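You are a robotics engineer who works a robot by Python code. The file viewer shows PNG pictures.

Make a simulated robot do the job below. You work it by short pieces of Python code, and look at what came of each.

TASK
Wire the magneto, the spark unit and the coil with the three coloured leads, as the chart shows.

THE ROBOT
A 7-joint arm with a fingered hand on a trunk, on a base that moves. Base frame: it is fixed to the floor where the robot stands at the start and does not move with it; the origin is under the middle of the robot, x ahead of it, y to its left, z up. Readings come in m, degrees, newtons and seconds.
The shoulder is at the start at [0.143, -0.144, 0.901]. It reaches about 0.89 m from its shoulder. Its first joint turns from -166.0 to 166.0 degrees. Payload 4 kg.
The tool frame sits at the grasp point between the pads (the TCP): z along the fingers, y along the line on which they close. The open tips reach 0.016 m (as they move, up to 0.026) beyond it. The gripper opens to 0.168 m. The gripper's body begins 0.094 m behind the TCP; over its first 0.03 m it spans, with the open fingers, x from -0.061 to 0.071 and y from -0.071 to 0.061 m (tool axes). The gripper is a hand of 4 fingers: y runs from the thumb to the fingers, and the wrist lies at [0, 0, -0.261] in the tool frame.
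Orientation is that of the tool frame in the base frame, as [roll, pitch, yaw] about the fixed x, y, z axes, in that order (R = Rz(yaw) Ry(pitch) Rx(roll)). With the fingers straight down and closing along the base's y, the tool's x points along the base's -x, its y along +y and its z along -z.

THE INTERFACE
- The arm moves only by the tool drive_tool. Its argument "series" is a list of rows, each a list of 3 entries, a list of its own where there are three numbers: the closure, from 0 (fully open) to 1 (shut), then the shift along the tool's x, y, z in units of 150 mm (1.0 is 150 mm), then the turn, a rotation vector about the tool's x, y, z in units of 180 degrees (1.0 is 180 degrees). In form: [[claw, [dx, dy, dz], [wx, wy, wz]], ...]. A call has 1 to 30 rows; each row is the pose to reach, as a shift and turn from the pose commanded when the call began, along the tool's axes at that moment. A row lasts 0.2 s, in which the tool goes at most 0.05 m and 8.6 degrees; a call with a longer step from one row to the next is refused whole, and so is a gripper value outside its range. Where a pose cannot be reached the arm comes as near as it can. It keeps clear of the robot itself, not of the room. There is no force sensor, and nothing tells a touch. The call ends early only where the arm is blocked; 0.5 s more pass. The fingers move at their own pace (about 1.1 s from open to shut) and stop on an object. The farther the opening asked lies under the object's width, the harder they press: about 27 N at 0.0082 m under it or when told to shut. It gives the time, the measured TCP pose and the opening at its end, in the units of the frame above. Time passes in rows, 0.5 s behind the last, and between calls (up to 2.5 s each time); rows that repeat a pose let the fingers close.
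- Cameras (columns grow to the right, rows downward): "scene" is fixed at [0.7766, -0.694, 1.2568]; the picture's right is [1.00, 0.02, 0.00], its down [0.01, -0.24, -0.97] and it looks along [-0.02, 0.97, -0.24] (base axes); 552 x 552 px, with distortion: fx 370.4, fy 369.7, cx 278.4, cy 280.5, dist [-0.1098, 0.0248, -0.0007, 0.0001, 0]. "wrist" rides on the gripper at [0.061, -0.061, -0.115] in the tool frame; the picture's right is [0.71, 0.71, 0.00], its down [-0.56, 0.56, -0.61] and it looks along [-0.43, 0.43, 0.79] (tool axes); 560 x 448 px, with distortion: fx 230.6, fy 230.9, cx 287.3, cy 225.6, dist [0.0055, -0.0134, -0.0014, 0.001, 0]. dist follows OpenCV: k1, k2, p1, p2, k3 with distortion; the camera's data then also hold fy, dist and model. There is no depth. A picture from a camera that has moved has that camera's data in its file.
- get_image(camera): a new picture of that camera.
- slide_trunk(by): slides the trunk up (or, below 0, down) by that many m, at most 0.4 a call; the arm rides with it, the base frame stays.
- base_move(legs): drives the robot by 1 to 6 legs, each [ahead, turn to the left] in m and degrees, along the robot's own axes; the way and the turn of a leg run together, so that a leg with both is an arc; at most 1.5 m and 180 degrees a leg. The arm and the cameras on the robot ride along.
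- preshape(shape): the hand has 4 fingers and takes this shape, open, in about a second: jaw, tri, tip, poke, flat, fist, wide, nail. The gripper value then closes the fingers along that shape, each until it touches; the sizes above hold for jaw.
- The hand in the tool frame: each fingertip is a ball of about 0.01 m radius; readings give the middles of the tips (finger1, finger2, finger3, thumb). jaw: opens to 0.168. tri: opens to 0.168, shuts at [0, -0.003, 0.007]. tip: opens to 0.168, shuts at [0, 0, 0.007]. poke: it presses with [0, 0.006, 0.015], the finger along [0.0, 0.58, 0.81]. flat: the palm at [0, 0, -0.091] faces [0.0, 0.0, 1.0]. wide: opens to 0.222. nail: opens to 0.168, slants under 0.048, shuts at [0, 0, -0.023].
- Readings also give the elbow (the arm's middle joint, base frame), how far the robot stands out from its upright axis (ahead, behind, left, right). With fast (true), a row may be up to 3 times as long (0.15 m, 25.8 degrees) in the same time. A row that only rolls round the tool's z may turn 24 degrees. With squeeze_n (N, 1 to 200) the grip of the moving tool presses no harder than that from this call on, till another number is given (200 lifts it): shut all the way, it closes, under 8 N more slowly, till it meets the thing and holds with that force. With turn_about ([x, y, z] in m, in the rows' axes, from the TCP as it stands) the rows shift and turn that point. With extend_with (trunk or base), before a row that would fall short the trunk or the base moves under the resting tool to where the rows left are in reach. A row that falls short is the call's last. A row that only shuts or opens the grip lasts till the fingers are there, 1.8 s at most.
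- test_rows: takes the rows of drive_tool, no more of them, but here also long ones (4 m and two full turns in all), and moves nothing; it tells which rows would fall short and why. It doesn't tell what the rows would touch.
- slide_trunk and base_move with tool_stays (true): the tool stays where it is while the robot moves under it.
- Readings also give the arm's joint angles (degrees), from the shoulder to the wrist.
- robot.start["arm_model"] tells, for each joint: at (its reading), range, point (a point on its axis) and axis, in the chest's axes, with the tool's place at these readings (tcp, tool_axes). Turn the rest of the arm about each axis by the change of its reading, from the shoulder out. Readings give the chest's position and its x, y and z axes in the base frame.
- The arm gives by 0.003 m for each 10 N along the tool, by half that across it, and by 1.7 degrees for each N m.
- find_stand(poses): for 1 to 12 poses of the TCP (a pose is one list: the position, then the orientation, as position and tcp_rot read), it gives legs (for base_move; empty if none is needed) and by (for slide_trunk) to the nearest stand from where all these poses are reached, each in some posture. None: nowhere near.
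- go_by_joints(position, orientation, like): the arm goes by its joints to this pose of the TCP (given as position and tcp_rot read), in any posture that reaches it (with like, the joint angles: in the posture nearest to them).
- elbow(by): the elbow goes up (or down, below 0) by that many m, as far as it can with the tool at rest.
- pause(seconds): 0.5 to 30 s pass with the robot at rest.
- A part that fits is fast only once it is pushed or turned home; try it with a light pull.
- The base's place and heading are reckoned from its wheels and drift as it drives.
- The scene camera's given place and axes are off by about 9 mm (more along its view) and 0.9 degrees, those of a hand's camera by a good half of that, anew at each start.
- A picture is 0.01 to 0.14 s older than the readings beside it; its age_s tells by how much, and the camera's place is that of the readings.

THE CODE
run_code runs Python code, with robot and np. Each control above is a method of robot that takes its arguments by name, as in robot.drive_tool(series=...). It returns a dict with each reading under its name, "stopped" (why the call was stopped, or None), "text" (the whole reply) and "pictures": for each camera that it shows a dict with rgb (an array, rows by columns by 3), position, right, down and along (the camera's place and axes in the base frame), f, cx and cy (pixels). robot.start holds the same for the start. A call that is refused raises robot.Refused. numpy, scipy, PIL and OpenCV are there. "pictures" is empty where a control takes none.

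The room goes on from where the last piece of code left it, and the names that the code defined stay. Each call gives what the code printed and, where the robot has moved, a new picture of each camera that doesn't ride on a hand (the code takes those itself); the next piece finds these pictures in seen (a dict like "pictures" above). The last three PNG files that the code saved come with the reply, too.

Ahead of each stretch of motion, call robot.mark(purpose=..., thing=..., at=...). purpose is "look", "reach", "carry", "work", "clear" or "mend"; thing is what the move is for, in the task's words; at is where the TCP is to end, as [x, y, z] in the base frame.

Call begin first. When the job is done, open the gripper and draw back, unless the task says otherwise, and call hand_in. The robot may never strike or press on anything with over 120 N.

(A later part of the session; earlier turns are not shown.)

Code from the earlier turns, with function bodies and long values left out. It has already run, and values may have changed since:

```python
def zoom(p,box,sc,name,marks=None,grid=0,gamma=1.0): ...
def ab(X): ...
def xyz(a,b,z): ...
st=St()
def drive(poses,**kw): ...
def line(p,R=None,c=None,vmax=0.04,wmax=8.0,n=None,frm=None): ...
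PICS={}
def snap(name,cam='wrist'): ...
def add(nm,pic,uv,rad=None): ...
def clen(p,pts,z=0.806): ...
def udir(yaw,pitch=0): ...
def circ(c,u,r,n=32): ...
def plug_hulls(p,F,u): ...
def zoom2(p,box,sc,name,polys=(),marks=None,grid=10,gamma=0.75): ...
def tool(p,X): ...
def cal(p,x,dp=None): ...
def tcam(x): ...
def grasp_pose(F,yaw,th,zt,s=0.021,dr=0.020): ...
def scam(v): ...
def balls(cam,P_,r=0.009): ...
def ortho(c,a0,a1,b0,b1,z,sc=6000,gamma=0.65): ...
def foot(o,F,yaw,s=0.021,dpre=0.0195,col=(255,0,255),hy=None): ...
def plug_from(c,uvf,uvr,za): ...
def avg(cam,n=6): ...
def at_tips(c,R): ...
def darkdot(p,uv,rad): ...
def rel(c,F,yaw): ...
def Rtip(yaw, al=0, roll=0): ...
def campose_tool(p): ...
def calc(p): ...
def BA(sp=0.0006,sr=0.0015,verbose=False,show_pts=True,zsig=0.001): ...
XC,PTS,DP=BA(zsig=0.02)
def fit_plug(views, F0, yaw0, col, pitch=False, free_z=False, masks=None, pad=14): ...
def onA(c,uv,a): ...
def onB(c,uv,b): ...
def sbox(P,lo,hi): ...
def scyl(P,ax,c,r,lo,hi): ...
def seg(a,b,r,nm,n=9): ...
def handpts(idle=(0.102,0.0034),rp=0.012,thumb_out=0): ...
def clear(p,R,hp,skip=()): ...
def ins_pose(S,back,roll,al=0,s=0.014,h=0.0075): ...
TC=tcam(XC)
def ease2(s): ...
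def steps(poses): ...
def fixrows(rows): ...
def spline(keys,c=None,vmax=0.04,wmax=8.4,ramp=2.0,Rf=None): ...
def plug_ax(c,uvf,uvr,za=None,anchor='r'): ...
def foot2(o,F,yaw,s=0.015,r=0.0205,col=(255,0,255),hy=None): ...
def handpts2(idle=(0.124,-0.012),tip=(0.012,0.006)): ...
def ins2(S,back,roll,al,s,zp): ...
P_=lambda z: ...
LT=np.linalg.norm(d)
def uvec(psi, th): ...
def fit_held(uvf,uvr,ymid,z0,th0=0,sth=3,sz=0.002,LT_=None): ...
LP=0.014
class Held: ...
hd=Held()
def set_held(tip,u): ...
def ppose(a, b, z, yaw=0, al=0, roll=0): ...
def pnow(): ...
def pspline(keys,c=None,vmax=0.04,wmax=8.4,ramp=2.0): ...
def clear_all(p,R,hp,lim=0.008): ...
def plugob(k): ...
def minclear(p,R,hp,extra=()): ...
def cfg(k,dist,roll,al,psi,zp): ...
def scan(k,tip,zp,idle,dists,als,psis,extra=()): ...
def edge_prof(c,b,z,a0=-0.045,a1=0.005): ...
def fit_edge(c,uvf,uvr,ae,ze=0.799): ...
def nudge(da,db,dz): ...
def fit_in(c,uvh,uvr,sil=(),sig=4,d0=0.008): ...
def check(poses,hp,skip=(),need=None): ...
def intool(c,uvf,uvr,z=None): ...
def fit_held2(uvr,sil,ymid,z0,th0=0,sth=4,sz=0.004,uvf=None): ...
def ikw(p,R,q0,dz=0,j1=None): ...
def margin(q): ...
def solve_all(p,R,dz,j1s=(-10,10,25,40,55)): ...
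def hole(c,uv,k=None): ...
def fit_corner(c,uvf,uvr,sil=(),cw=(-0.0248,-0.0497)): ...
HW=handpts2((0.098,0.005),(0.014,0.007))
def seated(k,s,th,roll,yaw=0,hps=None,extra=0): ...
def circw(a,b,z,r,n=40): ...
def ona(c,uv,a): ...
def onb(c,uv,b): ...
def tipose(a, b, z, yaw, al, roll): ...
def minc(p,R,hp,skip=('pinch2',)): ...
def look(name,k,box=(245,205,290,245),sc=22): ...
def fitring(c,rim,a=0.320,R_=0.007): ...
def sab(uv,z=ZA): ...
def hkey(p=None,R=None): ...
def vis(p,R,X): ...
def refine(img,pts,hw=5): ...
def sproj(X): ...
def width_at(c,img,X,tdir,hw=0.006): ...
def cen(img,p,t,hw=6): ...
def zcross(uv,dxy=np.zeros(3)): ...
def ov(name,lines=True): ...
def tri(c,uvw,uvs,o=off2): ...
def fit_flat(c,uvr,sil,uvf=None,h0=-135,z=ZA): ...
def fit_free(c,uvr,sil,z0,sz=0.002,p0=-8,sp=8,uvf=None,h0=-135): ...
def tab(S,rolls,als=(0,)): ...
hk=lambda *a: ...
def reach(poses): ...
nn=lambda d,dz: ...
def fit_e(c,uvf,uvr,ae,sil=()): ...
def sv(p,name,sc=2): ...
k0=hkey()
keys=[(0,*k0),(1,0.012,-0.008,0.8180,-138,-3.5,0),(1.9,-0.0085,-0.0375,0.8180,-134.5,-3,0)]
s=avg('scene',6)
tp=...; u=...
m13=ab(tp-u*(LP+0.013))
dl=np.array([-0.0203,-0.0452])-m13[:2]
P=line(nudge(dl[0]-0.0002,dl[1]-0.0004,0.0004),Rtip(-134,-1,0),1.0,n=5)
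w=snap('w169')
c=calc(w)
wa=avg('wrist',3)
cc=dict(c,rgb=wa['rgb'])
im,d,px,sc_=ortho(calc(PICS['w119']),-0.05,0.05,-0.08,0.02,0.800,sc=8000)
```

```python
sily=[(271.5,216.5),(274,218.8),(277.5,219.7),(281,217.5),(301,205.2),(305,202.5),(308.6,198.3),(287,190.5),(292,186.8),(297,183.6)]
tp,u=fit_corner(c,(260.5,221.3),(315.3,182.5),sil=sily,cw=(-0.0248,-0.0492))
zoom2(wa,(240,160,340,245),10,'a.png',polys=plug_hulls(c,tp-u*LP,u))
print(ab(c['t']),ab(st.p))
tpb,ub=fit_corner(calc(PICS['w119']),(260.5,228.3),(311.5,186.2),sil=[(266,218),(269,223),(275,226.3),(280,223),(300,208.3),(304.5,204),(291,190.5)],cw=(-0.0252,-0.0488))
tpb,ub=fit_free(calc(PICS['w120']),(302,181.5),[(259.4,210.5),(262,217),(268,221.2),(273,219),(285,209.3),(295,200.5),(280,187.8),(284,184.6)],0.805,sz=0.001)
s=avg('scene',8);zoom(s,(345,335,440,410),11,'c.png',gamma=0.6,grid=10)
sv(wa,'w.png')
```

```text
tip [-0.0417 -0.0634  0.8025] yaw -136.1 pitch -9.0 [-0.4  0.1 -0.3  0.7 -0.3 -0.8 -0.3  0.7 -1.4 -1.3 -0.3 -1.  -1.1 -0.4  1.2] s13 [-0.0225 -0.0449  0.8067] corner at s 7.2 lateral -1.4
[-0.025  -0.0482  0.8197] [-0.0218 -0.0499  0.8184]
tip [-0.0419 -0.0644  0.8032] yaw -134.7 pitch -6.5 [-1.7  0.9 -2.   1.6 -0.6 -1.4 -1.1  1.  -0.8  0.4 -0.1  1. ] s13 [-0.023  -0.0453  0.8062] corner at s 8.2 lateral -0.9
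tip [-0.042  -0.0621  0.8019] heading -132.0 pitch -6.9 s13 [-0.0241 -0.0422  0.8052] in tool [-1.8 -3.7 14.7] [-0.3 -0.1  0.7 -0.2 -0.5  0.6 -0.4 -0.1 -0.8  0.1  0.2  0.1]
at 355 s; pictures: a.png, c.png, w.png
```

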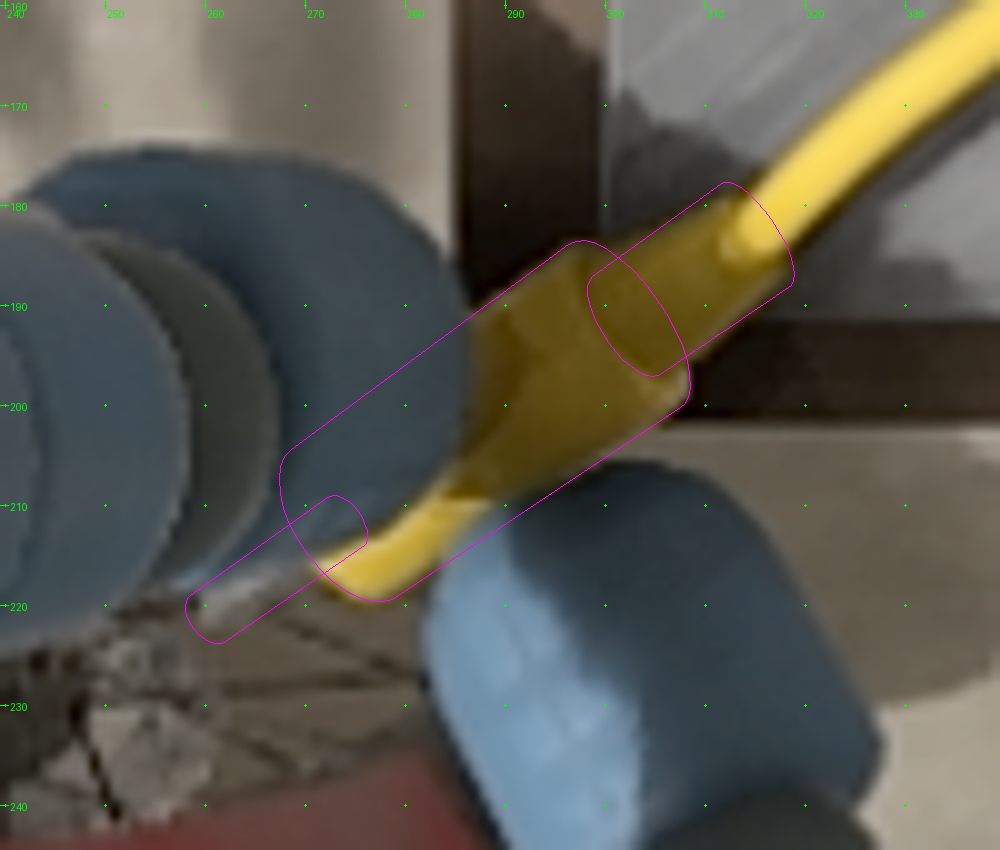

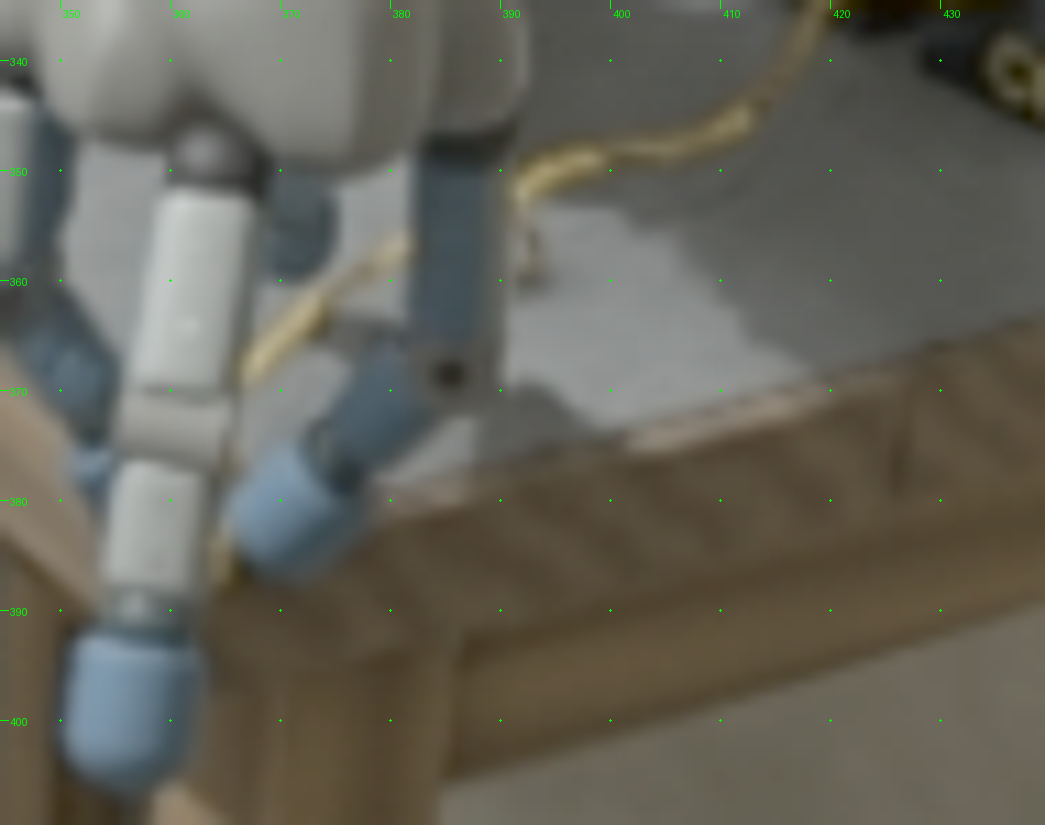

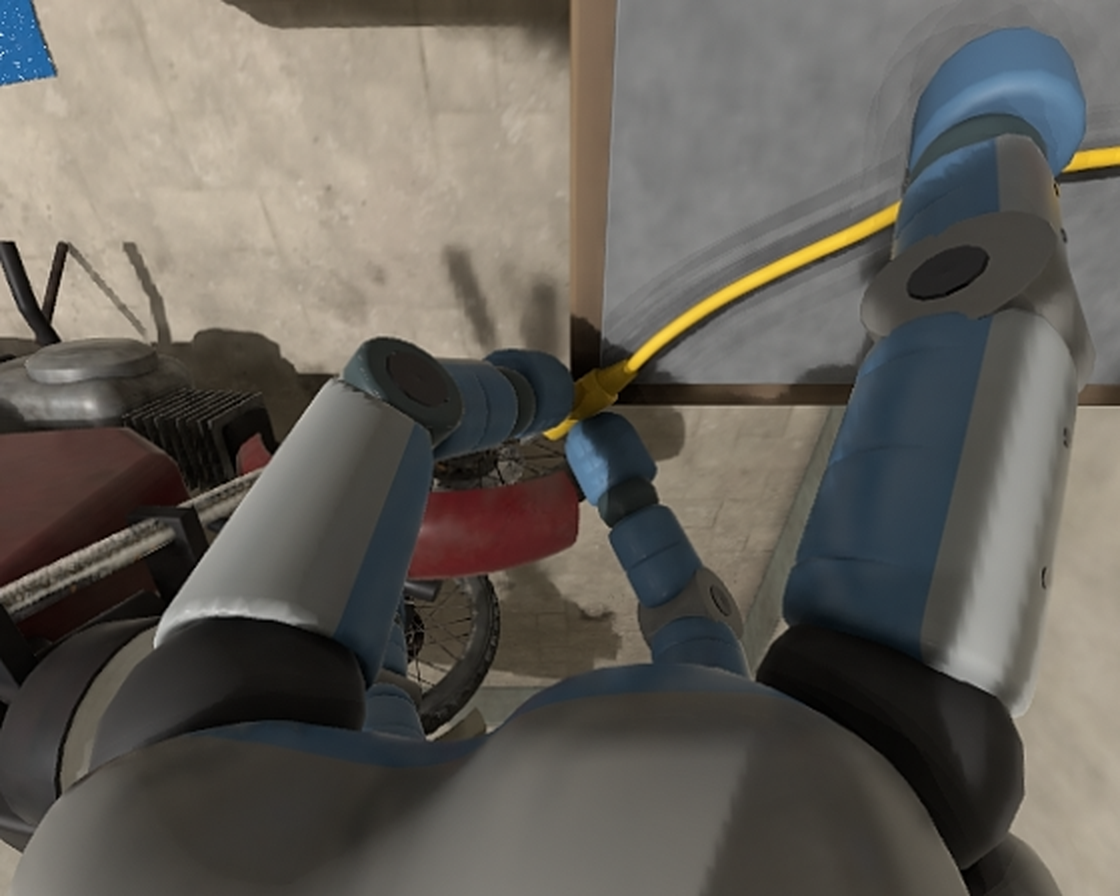

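```python
robot.mark(purpose='reach',thing='yellow lead, second plug (deeper grip at the corner)',at=xyz(-0.0192,-0.048,0.8133).tolist())
p1=nudge(0.0012,-0.0004,0);R0=Rtip(-134.5,-1,0)
r=drive([(p1,R0,1.0),(p1,R0,1.0),(p1,R0,0.9)],squeeze_n=3)
w=snap('w170');c=calc(w);wa=avg('wrist',4);zoom(wa,(240,160,340,245),10,'a.png',grid=5,gamma=0.7)
cc=dict(c,rgb=wa['rgb']);im,d,px,sc_=ortho(cc,-0.05,0.05,-0.08,0.02,0.800,sc=8000);im.save('b.png');print(ab(c['t']))
```

```text
t 356.7 stopped None pos [0.9754 0.1001 0.8189] ab [-0.0237 -0.0484  0.8189] rot [-180.0, -1.2, 70.0] w 0.0153
  q [-9.7, 89.4, 52.0, 76.3, -1.3, 52.4, -34.3] tips [[0.1235, -0.0006, -0.0123], [0.0005, 0.0185, 0.008], [-0.1225, -0.0001, -0.0117], [0.0001, -0.019, 0.0067]]
  err mm [-3.6  0.4  0.5] deg [ 0.19 -0.07  0.1 ]
[-0.024  -0.0485  0.8187]
at 357 s; pictures: scene, a.png, b.png
```

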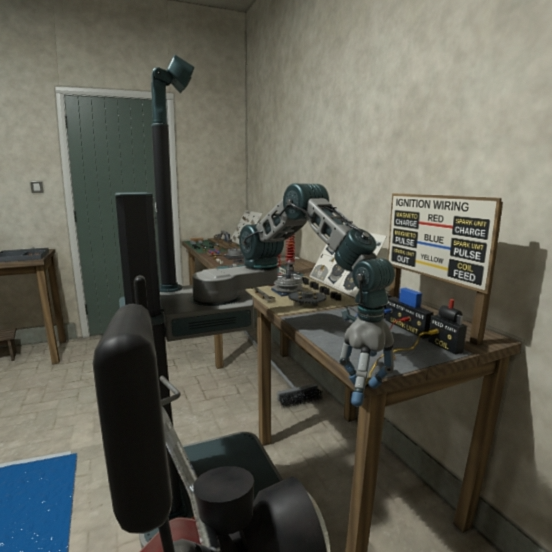

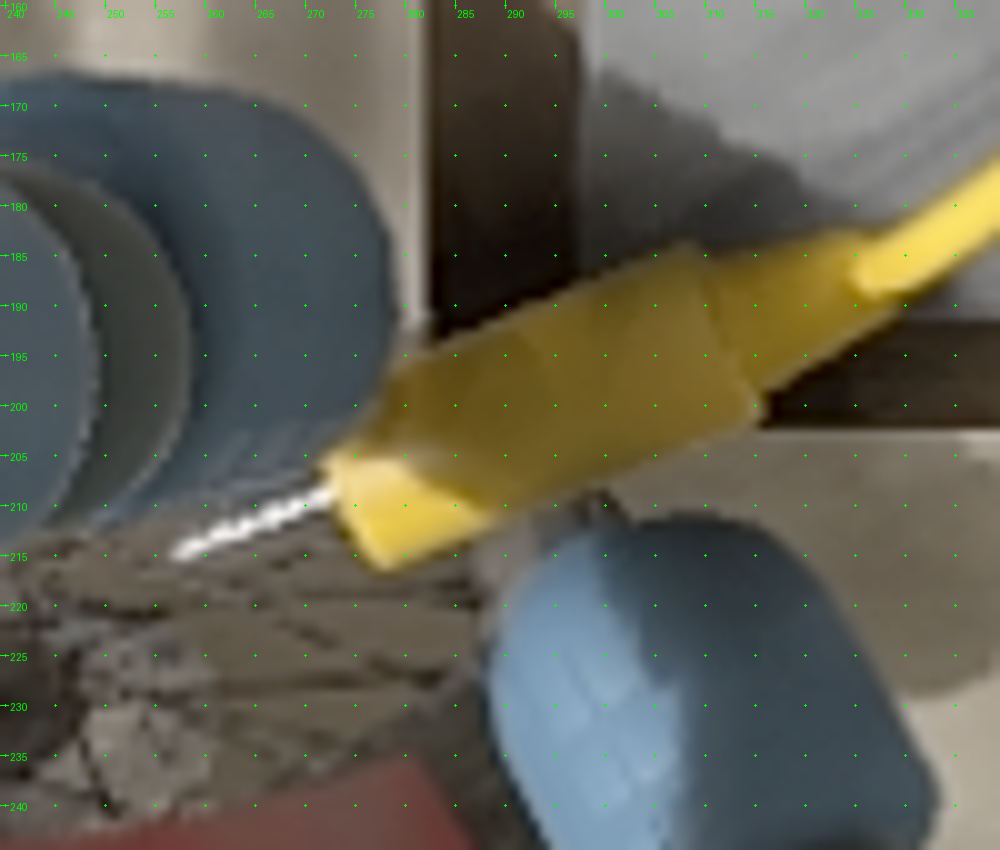

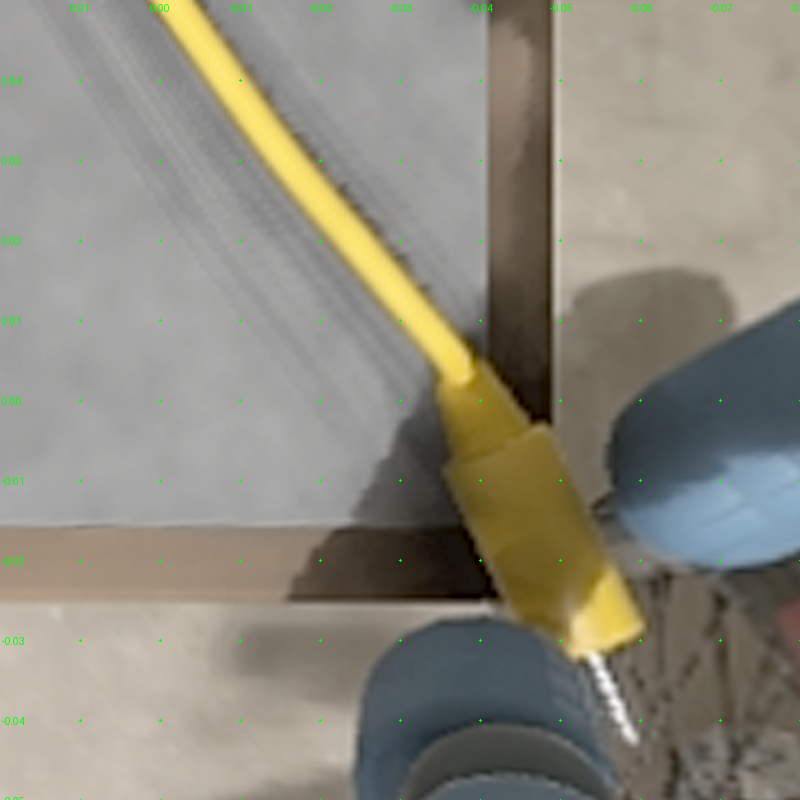

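```python
sily=[(272,205.5),(278,216.5),(285,213.5),(295,209.3),(305,205),(315.8,200.5),(308,183.6),(300,186.3),(290,190.5),(281,194.5),(274.5,211)]
for z0 in (0.8055,0.807,0.809):tp,u=fit_free(c,(327.3,186),sily,z0,sz=0.0005,p0=0,sp=15,uvf=(256.8,214.6),h0=-153)
tp,u=fit_free(c,(327.3,186),sily,0.807,sz=0.002,p0=0,sp=15,uvf=(256.8,214.6),h0=-153)
zoom2(wa,(240,160,340,245),10,'a.png',polys=plug_hulls(c,tp-u*LP,u))
for s__ in (0,4,8,13,18,24.8): print(s__,ab(tp-u*(LP+s__/1000)))
s=avg('scene',10);zoom(s,(345,335,420,400),13,'c.png',gamma=0.6,grid=10)
```

```text
tip [-0.0421 -0.0552  0.806 ] heading -153.9 pitch 0.1 s13 [-0.0178 -0.0433  0.8059] in tool [ 7.7  0.8 12.9] [-0.8 -0.3 -0.5 -1.8 -0.4 -0.1  0.3 -1.7  0.3 -0.5 -0.7 -0.5 -0.2 -0.   0.6  0.9  0. ]
tip [-0.0421 -0.0546  0.8069] heading -153.7 pitch -0.4 s13 [-0.0179 -0.0426  0.8071] in tool [ 8.3  0.3 11.7] [-0.3 -0.4 -0.1 -1.6 -0.2  0.1  0.5 -1.2  0.8 -0.4 -0.6 -0.4  0.2 -0.2  0.7  0.3 -0. ]
tip [-0.042  -0.0536  0.8081] heading -153.6 pitch -1.5 s13 [-0.0178 -0.0416  0.8089] in tool [ 9.1 -0.4 10. ] [ 0.6 -0.4  0.3 -1.4 -0.1  0.4  1.  -0.2  0.9 -0.3 -0.4 -0.   0.6 -0.5  0.4 -0.3 -0.1]
tip [-0.0421 -0.054   0.8075] heading -153.9 pitch -0.9 s13 [-0.0178 -0.0421  0.8079] in tool [ 8.6 -0.  10.9] [ 0.2 -0.3 -0.  -1.6 -0.2  0.2  0.8 -0.7  0.8 -0.4 -0.5 -0.2  0.3 -0.4  0.4  0.5 -0.1]
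0 [-0.0295 -0.0479  0.8077]
4 [-0.0259 -0.0461  0.8078]
8 [-0.0223 -0.0443  0.8078]
13 [-0.0178 -0.0421  0.8079]
18 [-0.0133 -0.0399  0.808 ]
24.8 [-0.0072 -0.0369  0.8081]
at 357 s; pictures: a.png, c.png
```

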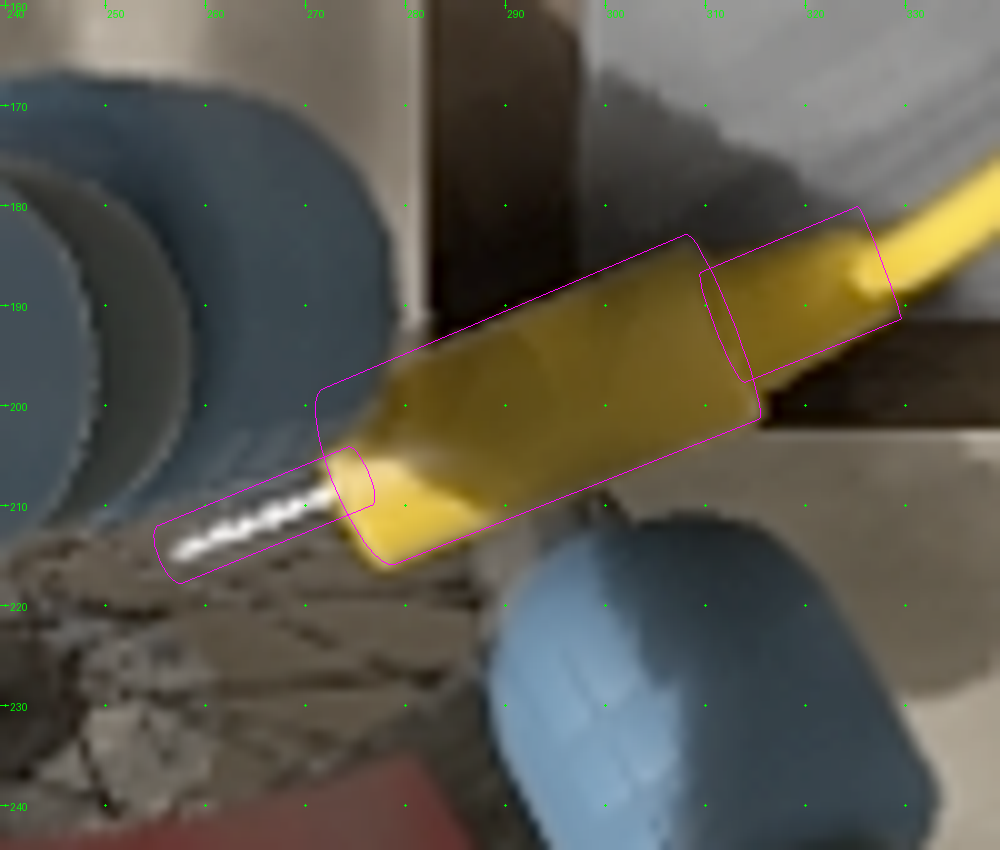

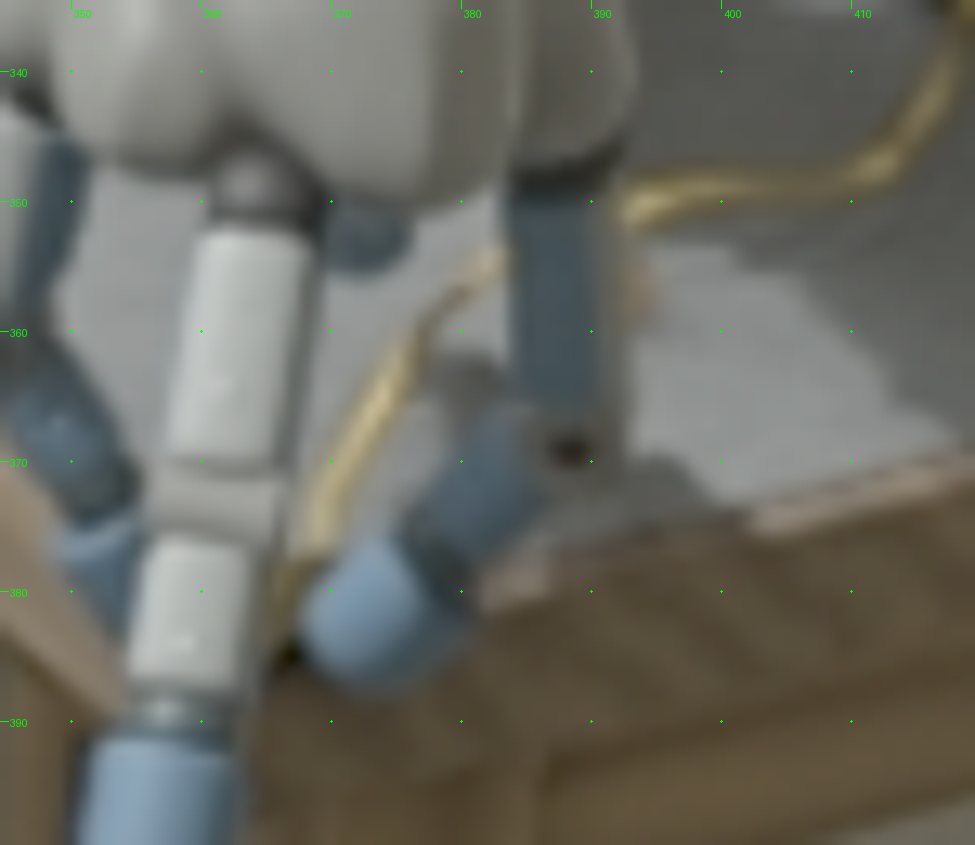

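```python
R0=Rtip(-142.5,0,0);p1=xyz(-0.0181,-0.0462,0.8144)
P=[(st.p+(p1-st.p)*np.array([.6,.6,.1]),Rtip(-138.5,-0.5,0),0.875),(st.p+(p1-st.p)*np.array([1,1,.55]),R0,0.875),(p1,R0,0.875)]
r=drive(P)
w=snap('w171');c=calc(w);wa=avg('wrist',4);zoom2(wa,(240,160,340,245),10,'a.png',polys=plug_hulls(c,tp-u*LP,u),grid=5,gamma=0.7)
cc=dict(c,rgb=wa['rgb']);im,d,px,sc_=ortho(cc,-0.05,0.05,-0.08,0.02,0.800,sc=8000);im.save('b.png');print(ab(c['t']))
```

```text
t 357.8 stopped None pos [0.9763 0.1043 0.8146] ab [-0.0212 -0.045   0.8146] rot [-180.0, 0.2, 61.7] w 0.019
  q [-11.1, 89.6, 51.8, 77.5, 0.3, 50.6, -26.1] tips [[0.1236, -0.0002, -0.0121], [-0.0005, 0.0198, 0.0071], [-0.1237, 0.0005, -0.0126], [0.0007, -0.0195, 0.007]]
  err mm [-3.3 -0.1  0.2] deg [-0.18  0.09 -0.2 ]
[-0.0215 -0.0449  0.8149]
at 358 s; pictures: scene, a.png, b.png
```

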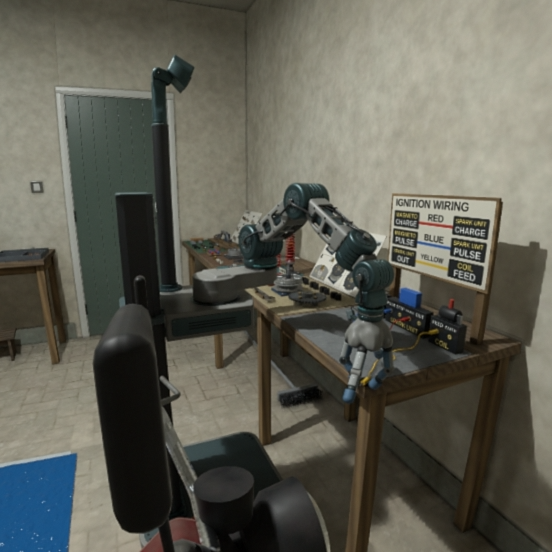

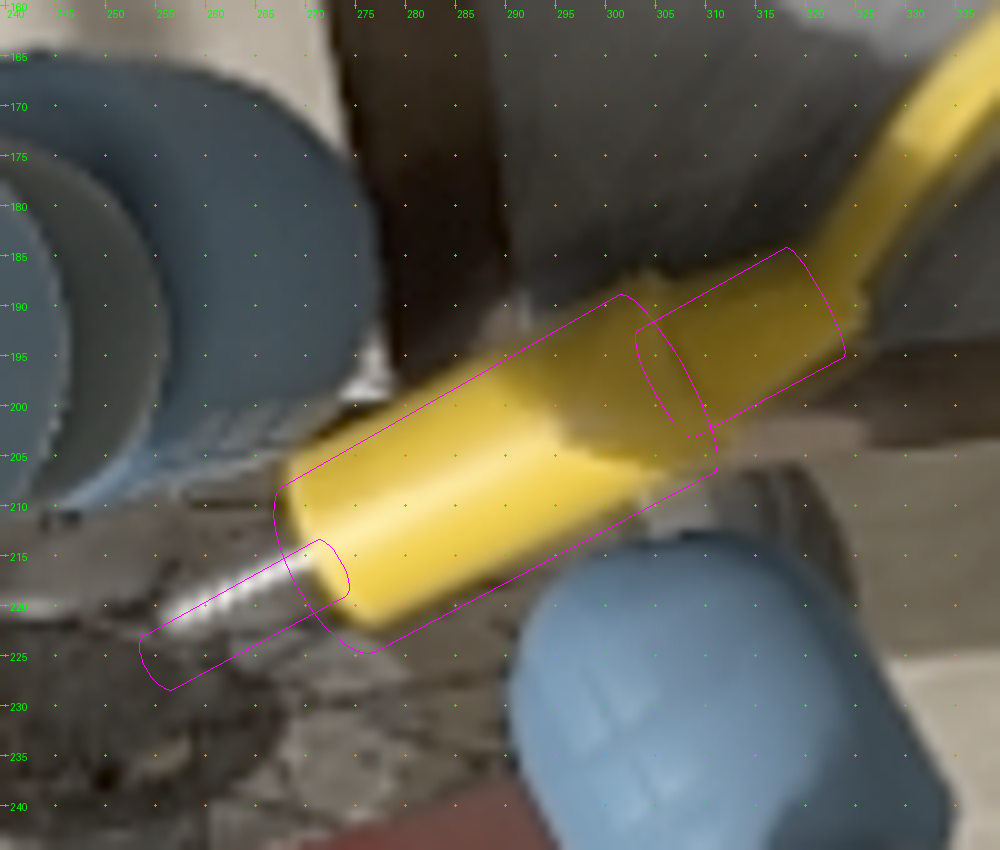

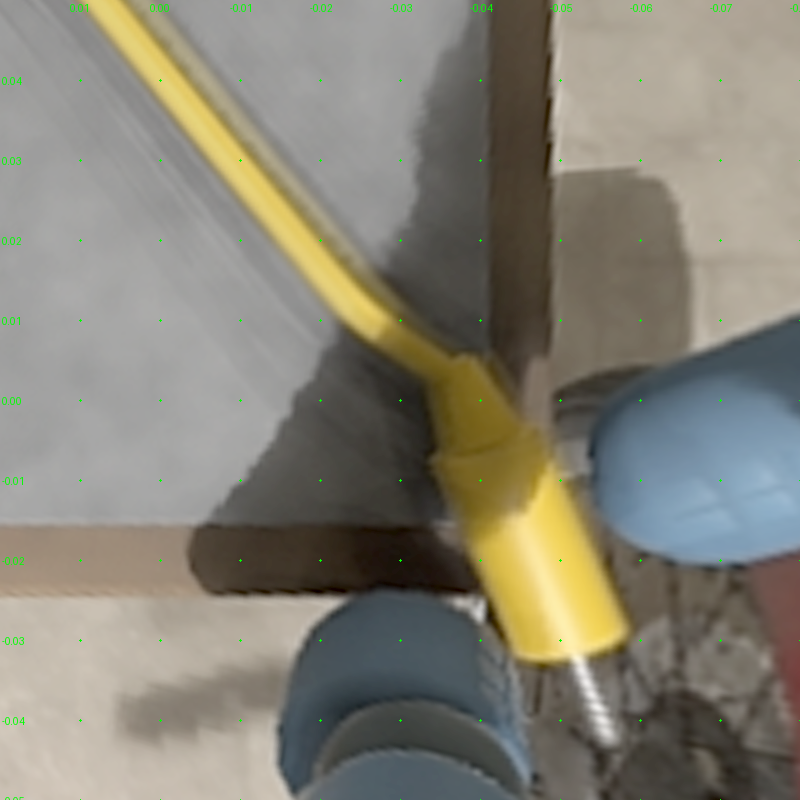

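```python
w=snap('w172');c=calc(w);wa=avg('wrist',3);zoom2(wa,(240,160,340,245),10,'a.png',polys=plug_hulls(c,tp-u*LP,u),grid=5,gamma=0.7)
print(np.abs(w['rgb'].astype(int)-wa['rgb']).mean())
```

```text
7.586519451530612
at 358 s; pictures: a.png
```

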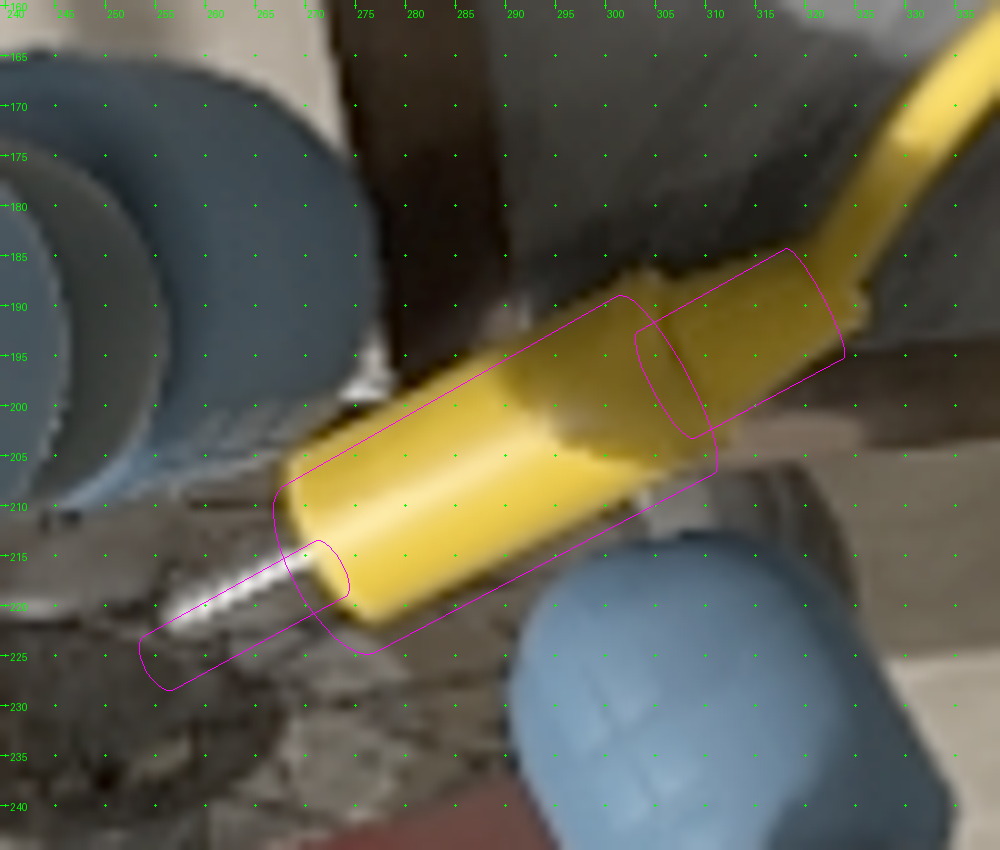

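```python
sily=[(267.8,207),(276.5,222),(285,218),(295,212.8),(305,207.7),(312.5,203.5),(304,186.3),(296,190.5),(285,196.5),(275,202),(270.5,215)]
for z0 in (0.8055,0.807):tp,u=fit_free(c,(323.3,187.5),sily,z0,sz=0.0005,p0=0,sp=15,uvf=(255.7,221.6),h0=-153)
tt=(tp-c['t'])@c['Rtc'];ut=u@c['Rtc'];m=tt-ut*(tt[0]/ut[0]);print(tt,ut,m,'s',tt[0]/ut[0]-LP)
for sg in (1,-1): print(ab(c['t']+c['Rtc']@np.array([0,sg*0.0137,0.007])))
```

```text
tip [-0.0417 -0.0522  0.8063] heading -156.7 pitch 1.0 s13 [-0.0169 -0.0415  0.8058] in tool [5.7 0.2 9. ] [-0.6  0.2 -0.8 -0.9 -0.4 -0.   0.2 -0.2 -0.9 -0.1  0.1  0.4 -0.4 -0.2  1.   0.5  0.1]
tip [-0.0414 -0.0518  0.8068] heading -155.8 pitch -0.5 s13 [-0.0168 -0.0407  0.807 ] in tool [ 6.3 -0.4  7.8] [-0.3  0.1 -0.5 -0.7 -0.2  0.2  0.4  0.2 -0.5  0.1  0.3  0.6  0.2 -0.   0.9  0.1 -0. ]
[-0.02   -0.0066  0.0081] [-0.9738 -0.2272  0.0117] [ 0.     -0.0019  0.0078] s 0.006553584186757866
[-0.0132 -0.0558  0.8078]
[-0.0298 -0.034   0.8078]
at 358 s; pictures: none, as the robot has not moved
```

```python
p1=nudge(0.0006,0.0012,0);R0=Rtip(-144,0,0)
r=drive([(p1,R0,0.875),(p1,R0,1.0),(p1,R0,1.0)],squeeze_n=6)
r=drive([(p1,st.R,1.0)],squeeze_n=10)
w=snap('w173');c=calc(w);wa=avg('wrist',3);zoom(wa,(250,165,335,240),11,'a.png',grid=5,gamma=0.7);print(ab(c['t']))
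```

```text
t 359.6 stopped None pos [0.9743 0.1057 0.8157] ab [-0.0224 -0.0429  0.8157] rot [-179.9, 0.2, 60.3] w 0.0094
  q [-11.3, 89.7, 51.7, 77.8, 0.4, 50.5, -24.6] tips [[0.1153, 0.0, -0.0047], [-0.0004, 0.0121, 0.0066], [-0.1134, 0.0, -0.0049], [0.0007, -0.0147, 0.006]]
  err mm [-5.4 -0.1  1.3] deg [-0.12  0.19 -0.1 ]
t 360.3 stopped None pos [0.9745 0.1057 0.8158] ab [-0.0222 -0.043   0.8158] rot [-179.9, 0.2, 60.3] w 0.0083
  q [-11.3, 89.7, 51.7, 77.8, 0.4, 50.5, -24.6] tips [[0.1071, 0.0006, -0.0006], [-0.0004, 0.0121, 0.0066], [-0.1076, 0.0, -0.001], [0.0002, -0.014, 0.0068]]
  err mm [-5.2 -0.1  1.4] deg [-0.12  0.19 -0.1 ]
[-0.0215 -0.0436  0.8158]
at 360 s; pictures: scene, a.png
```

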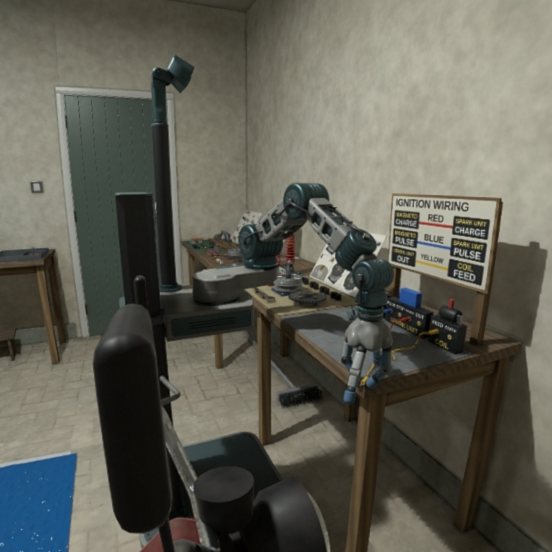

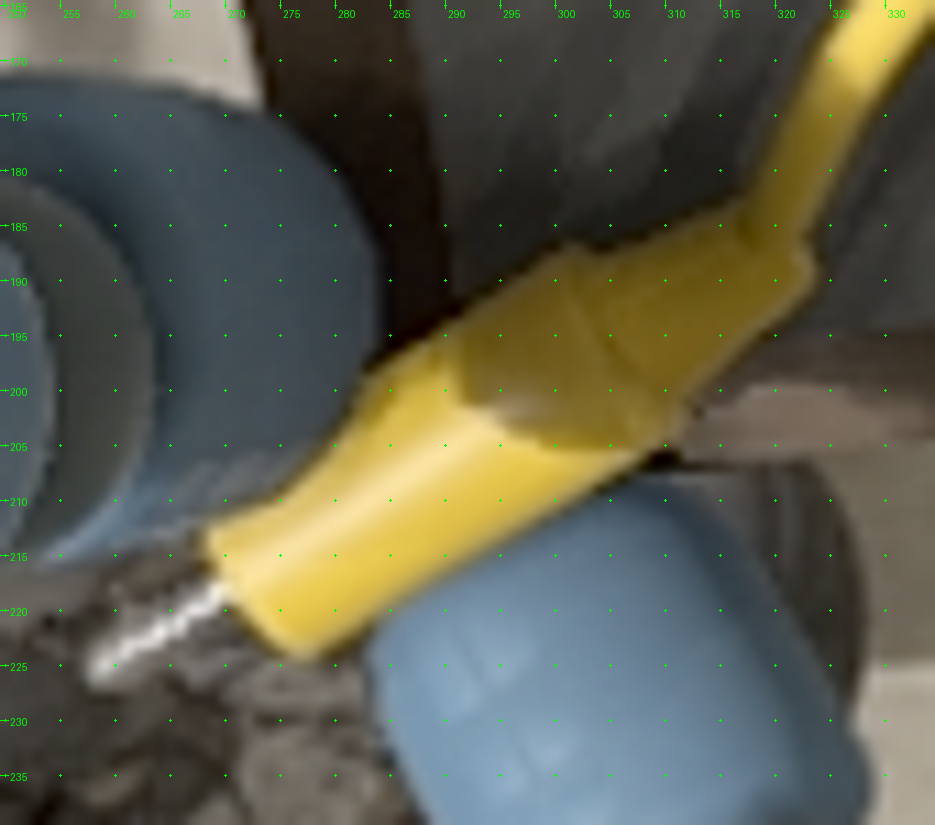

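```python
sily=[(268,213),(271,219),(277,224.5),(283,221),(295,214.2),(305,208.3),(310.8,204),(301.3,186.3),(295,190.5),(288,195)]
tip,u=fit_held2((320.7,186.3),sily,-0.0008,0.0085,th0=0,sth=3,sz=0.001,uvf=(257.8,225.5));set_held(tip,u)
zoom2(dict(TC,rgb=wa['rgb']),(250,165,335,240),11,'a.png',polys=plug_hulls(TC,tip-u*LP,u))
S=ab(PTS['s4']);print(S)
tab(S,(-4,0,4,8),(0,-3))
print(pnow())
```

```text
tip [-21.3  -3.8   7.8] yaw -7.4 pitch -1.1 at pinch [ 0.  -1.1  7.4] s 7.5 res [-0.6  0.1 -0.4 -0.3 -1.4  0.4 -0.7 -1.1  0.5 -1.3 -0.2 -0.5 -0.5 -1.1 -0.4 -0.3  1. ] sd [0.3 0.4 0.7 0.9 1.4]
[0.3199 0.1358 0.8448]
0 -4 pre {'box/idleF': 3.4, 's3p/pinch2': 6.4} {'box/idleF': 3.2, 's3p/pinch2': 6.4} seat {'coil/pinch1': -2.2, 'coil/pinch2': -0.7, 'spark/pinch1': 2.8, 'spark/pinch2': -6.5, 'box/idleF': 6.6, 's3p/pinch2': 6.4}
0 0 pre {'coil/pinch1': 7.0} {'coil/pinch1': 7.0} seat {'coil/pinch1': -6.5, 'coil/pinch2': -5.0, 'spark/pinch1': 3.1, 'spark/pinch2': -6.4, 'brk/pinch1': 5.7, 'brk/pinch2': 7.2}
0 4 pre {'coil/pinch1': 6.4, 'coil/pinch2': 7.9} {'coil/pinch1': 6.4, 'coil/pinch2': 7.9} seat {'coil/pinch1': -9.5, 'coil/pinch2': -8.0, 'spark/pinch1': 4.1, 'spark/pinch2': -6.3, 'brk/pinch1': 3.7, 'brk/pinch2': 5.2}
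0 8 pre {'coil/pinch1': 6.4, 'coil/pinch2': 7.9} {'coil/pinch1': 6.4, 'coil/pinch2': 7.9} seat {'coil/pinch1': -9.6, 'coil/pinch2': -8.1, 'spark/pinch1': 5.6, 'spark/pinch2': -5.9, 'cyl/pinch1': 5.1, 'brk/pinch1': 1.9, 'brk/pinch2': 3.7}
-3 -4 pre {'coil/pinch1': 6.9, 'spark/pinch2': 7.7, 'box/idleF': 3.7, 's3p/pinch2': 7.2} {'coil/pinch1': 6.9, 'spark/pinch2': 7.7, 'box/idleF': 3.7, 's3p/pinch2': 7.2} seat {'coil/pinch1': -2.2, 'coil/pinch2': -0.7, 'spark/pinch1': 2.8, 'spark/pinch2': -6.5, 'box/idleF': 6.6, 's3p/pinch2': 6.4}
-3 0 pre {'coil/pinch1': 4.9, 'coil/pinch2': 6.4} {'coil/pinch1': 4.9, 'coil/pinch2': 6.4} seat {'coil/pinch1': -6.5, 'coil/pinch2': -5.0, 'spark/pinch1': 3.1, 'spark/pinch2': -6.4, 'brk/pinch1': 5.7, 'brk/pinch2': 7.2}
-3 4 pre {'coil/pinch1': 4.0, 'coil/pinch2': 5.5} {'coil/pinch1': 4.0, 'coil/pinch2': 5.5} seat {'coil/pinch1': -9.5, 'coil/pinch2': -8.0, 'spark/pinch1': 4.1, 'spark/pinch2': -6.3, 'brk/pinch1': 3.7, 'brk/pinch2': 5.2}
-3 8 pre {'coil/pinch1': 4.0, 'coil/pinch2': 5.5} {'coil/pinch1': 4.0, 'coil/pinch2': 5.5} seat {'coil/pinch1': -9.6, 'coil/pinch2': -8.1, 'spark/pinch1': 5.6, 'spark/pinch2': -5.9, 'cyl/pinch1': 5.1, 'brk/pinch1': 1.9, 'brk/pinch2': 3.7}
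[np.float64(-0.018119197913810066), np.float64(-0.0441477471862383), np.float64(0.8070292637478041), np.float64(-151.35418681770597), np.float64(-1.145502771645038), np.float64(0.0)]
at 360 s; pictures: a.png
```

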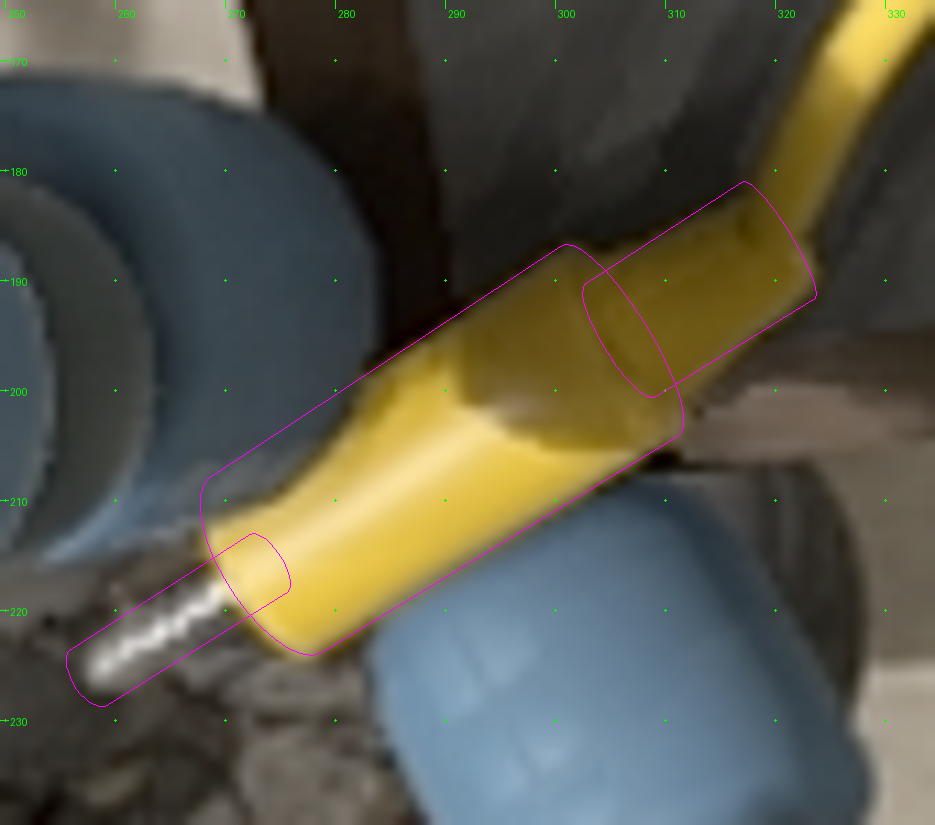

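```python
k0=pnow()
keys=[(0,*k0),(0.35,k0[0]+0.003,k0[1]+0.001,0.822,k0[3],k0[4],0),(1.0,0.022,-0.026,0.868,-140,-1,0),(1.9,0.075,0.01,0.90,-105,0,0),(2.9,0.135,0.07,0.912,-52,0,0),(3.8,0.185,0.122,0.912,0,0,0)]
P=pspline(keys,c=1.0,vmax=0.03,wmax=8.0,ramp=3)
print(len(P));steps(P);check(P,HW,skip=('table',),need=0.01)
Bb=xyz(0.285,0.06,0.845);print([round(float(np.linalg.norm(p_+R_@(hd.tip-hd.u*LT)-Bb)),3) for p_,R_,c_ in P])
Q=P+[(*ppose(0.285,0.136,0.895,0,0,0),1.0),(*tipose(S[0]+LP+0.008,S[1],S[2],0,0,0),1.0)]
t=reach(Q);print(t);assert 'every row' in t
robot.mark(purpose='carry',thing='yellow lead, second plug to spark unit OUT',at=tipose(S[0]-0.002,S[1],S[2],0,0,0)[0].tolist())
n1=7
r=drive(P[:n1],squeeze_n=11);Prest=P[n1:]
w=snap('w174');c=calc(w);wa=avg('wrist',2);sv(w,'w.png')
zoom2(dict(TC,rgb=wa['rgb']),(250,165,335,240),11,'a.png',polys=plug_hulls(TC,hd.tip-hd.u*LP,hd.u),grid=5)
s=avg('scene',4);zoom(s,(330,290,450,390),8,'b.png',gamma=0.7,grid=10)
```

```text
24
max step 0.0268 7.8
clearance (np.float64(0.0376), 'spark', 'idleF', 23)
[0.295, 0.29, 0.275, 0.258, 0.243, 0.233, 0.225, 0.218, 0.211, 0.205, 0.2, 0.196, 0.192, 0.189, 0.185, 0.182, 0.178, 0.174, 0.171, 0.167, 0.163, 0.159, 0.157, 0.157]
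every row is in reach

t 362.2 stopped None pos [1.0276 0.1746 0.8998] ab [ 0.0546 -0.0021  0.8998] rot [-179.9, 0.7, 91.7] w 0.0092
  q [-17.7, 85.7, 42.4, 76.6, 1.2, 60.6, -46.3] tips [[0.0979, -0.0002, 0.0046], [0.0, 0.0124, 0.0066], [-0.0973, 0.0001, 0.0043], [-0.0005, -0.0125, 0.0061]]
  err mm [-2.9  2.1  0.9] deg [ 0.17  0.07 -0.23]
at 363 s; pictures: scene, w.png, a.png, b.png
```

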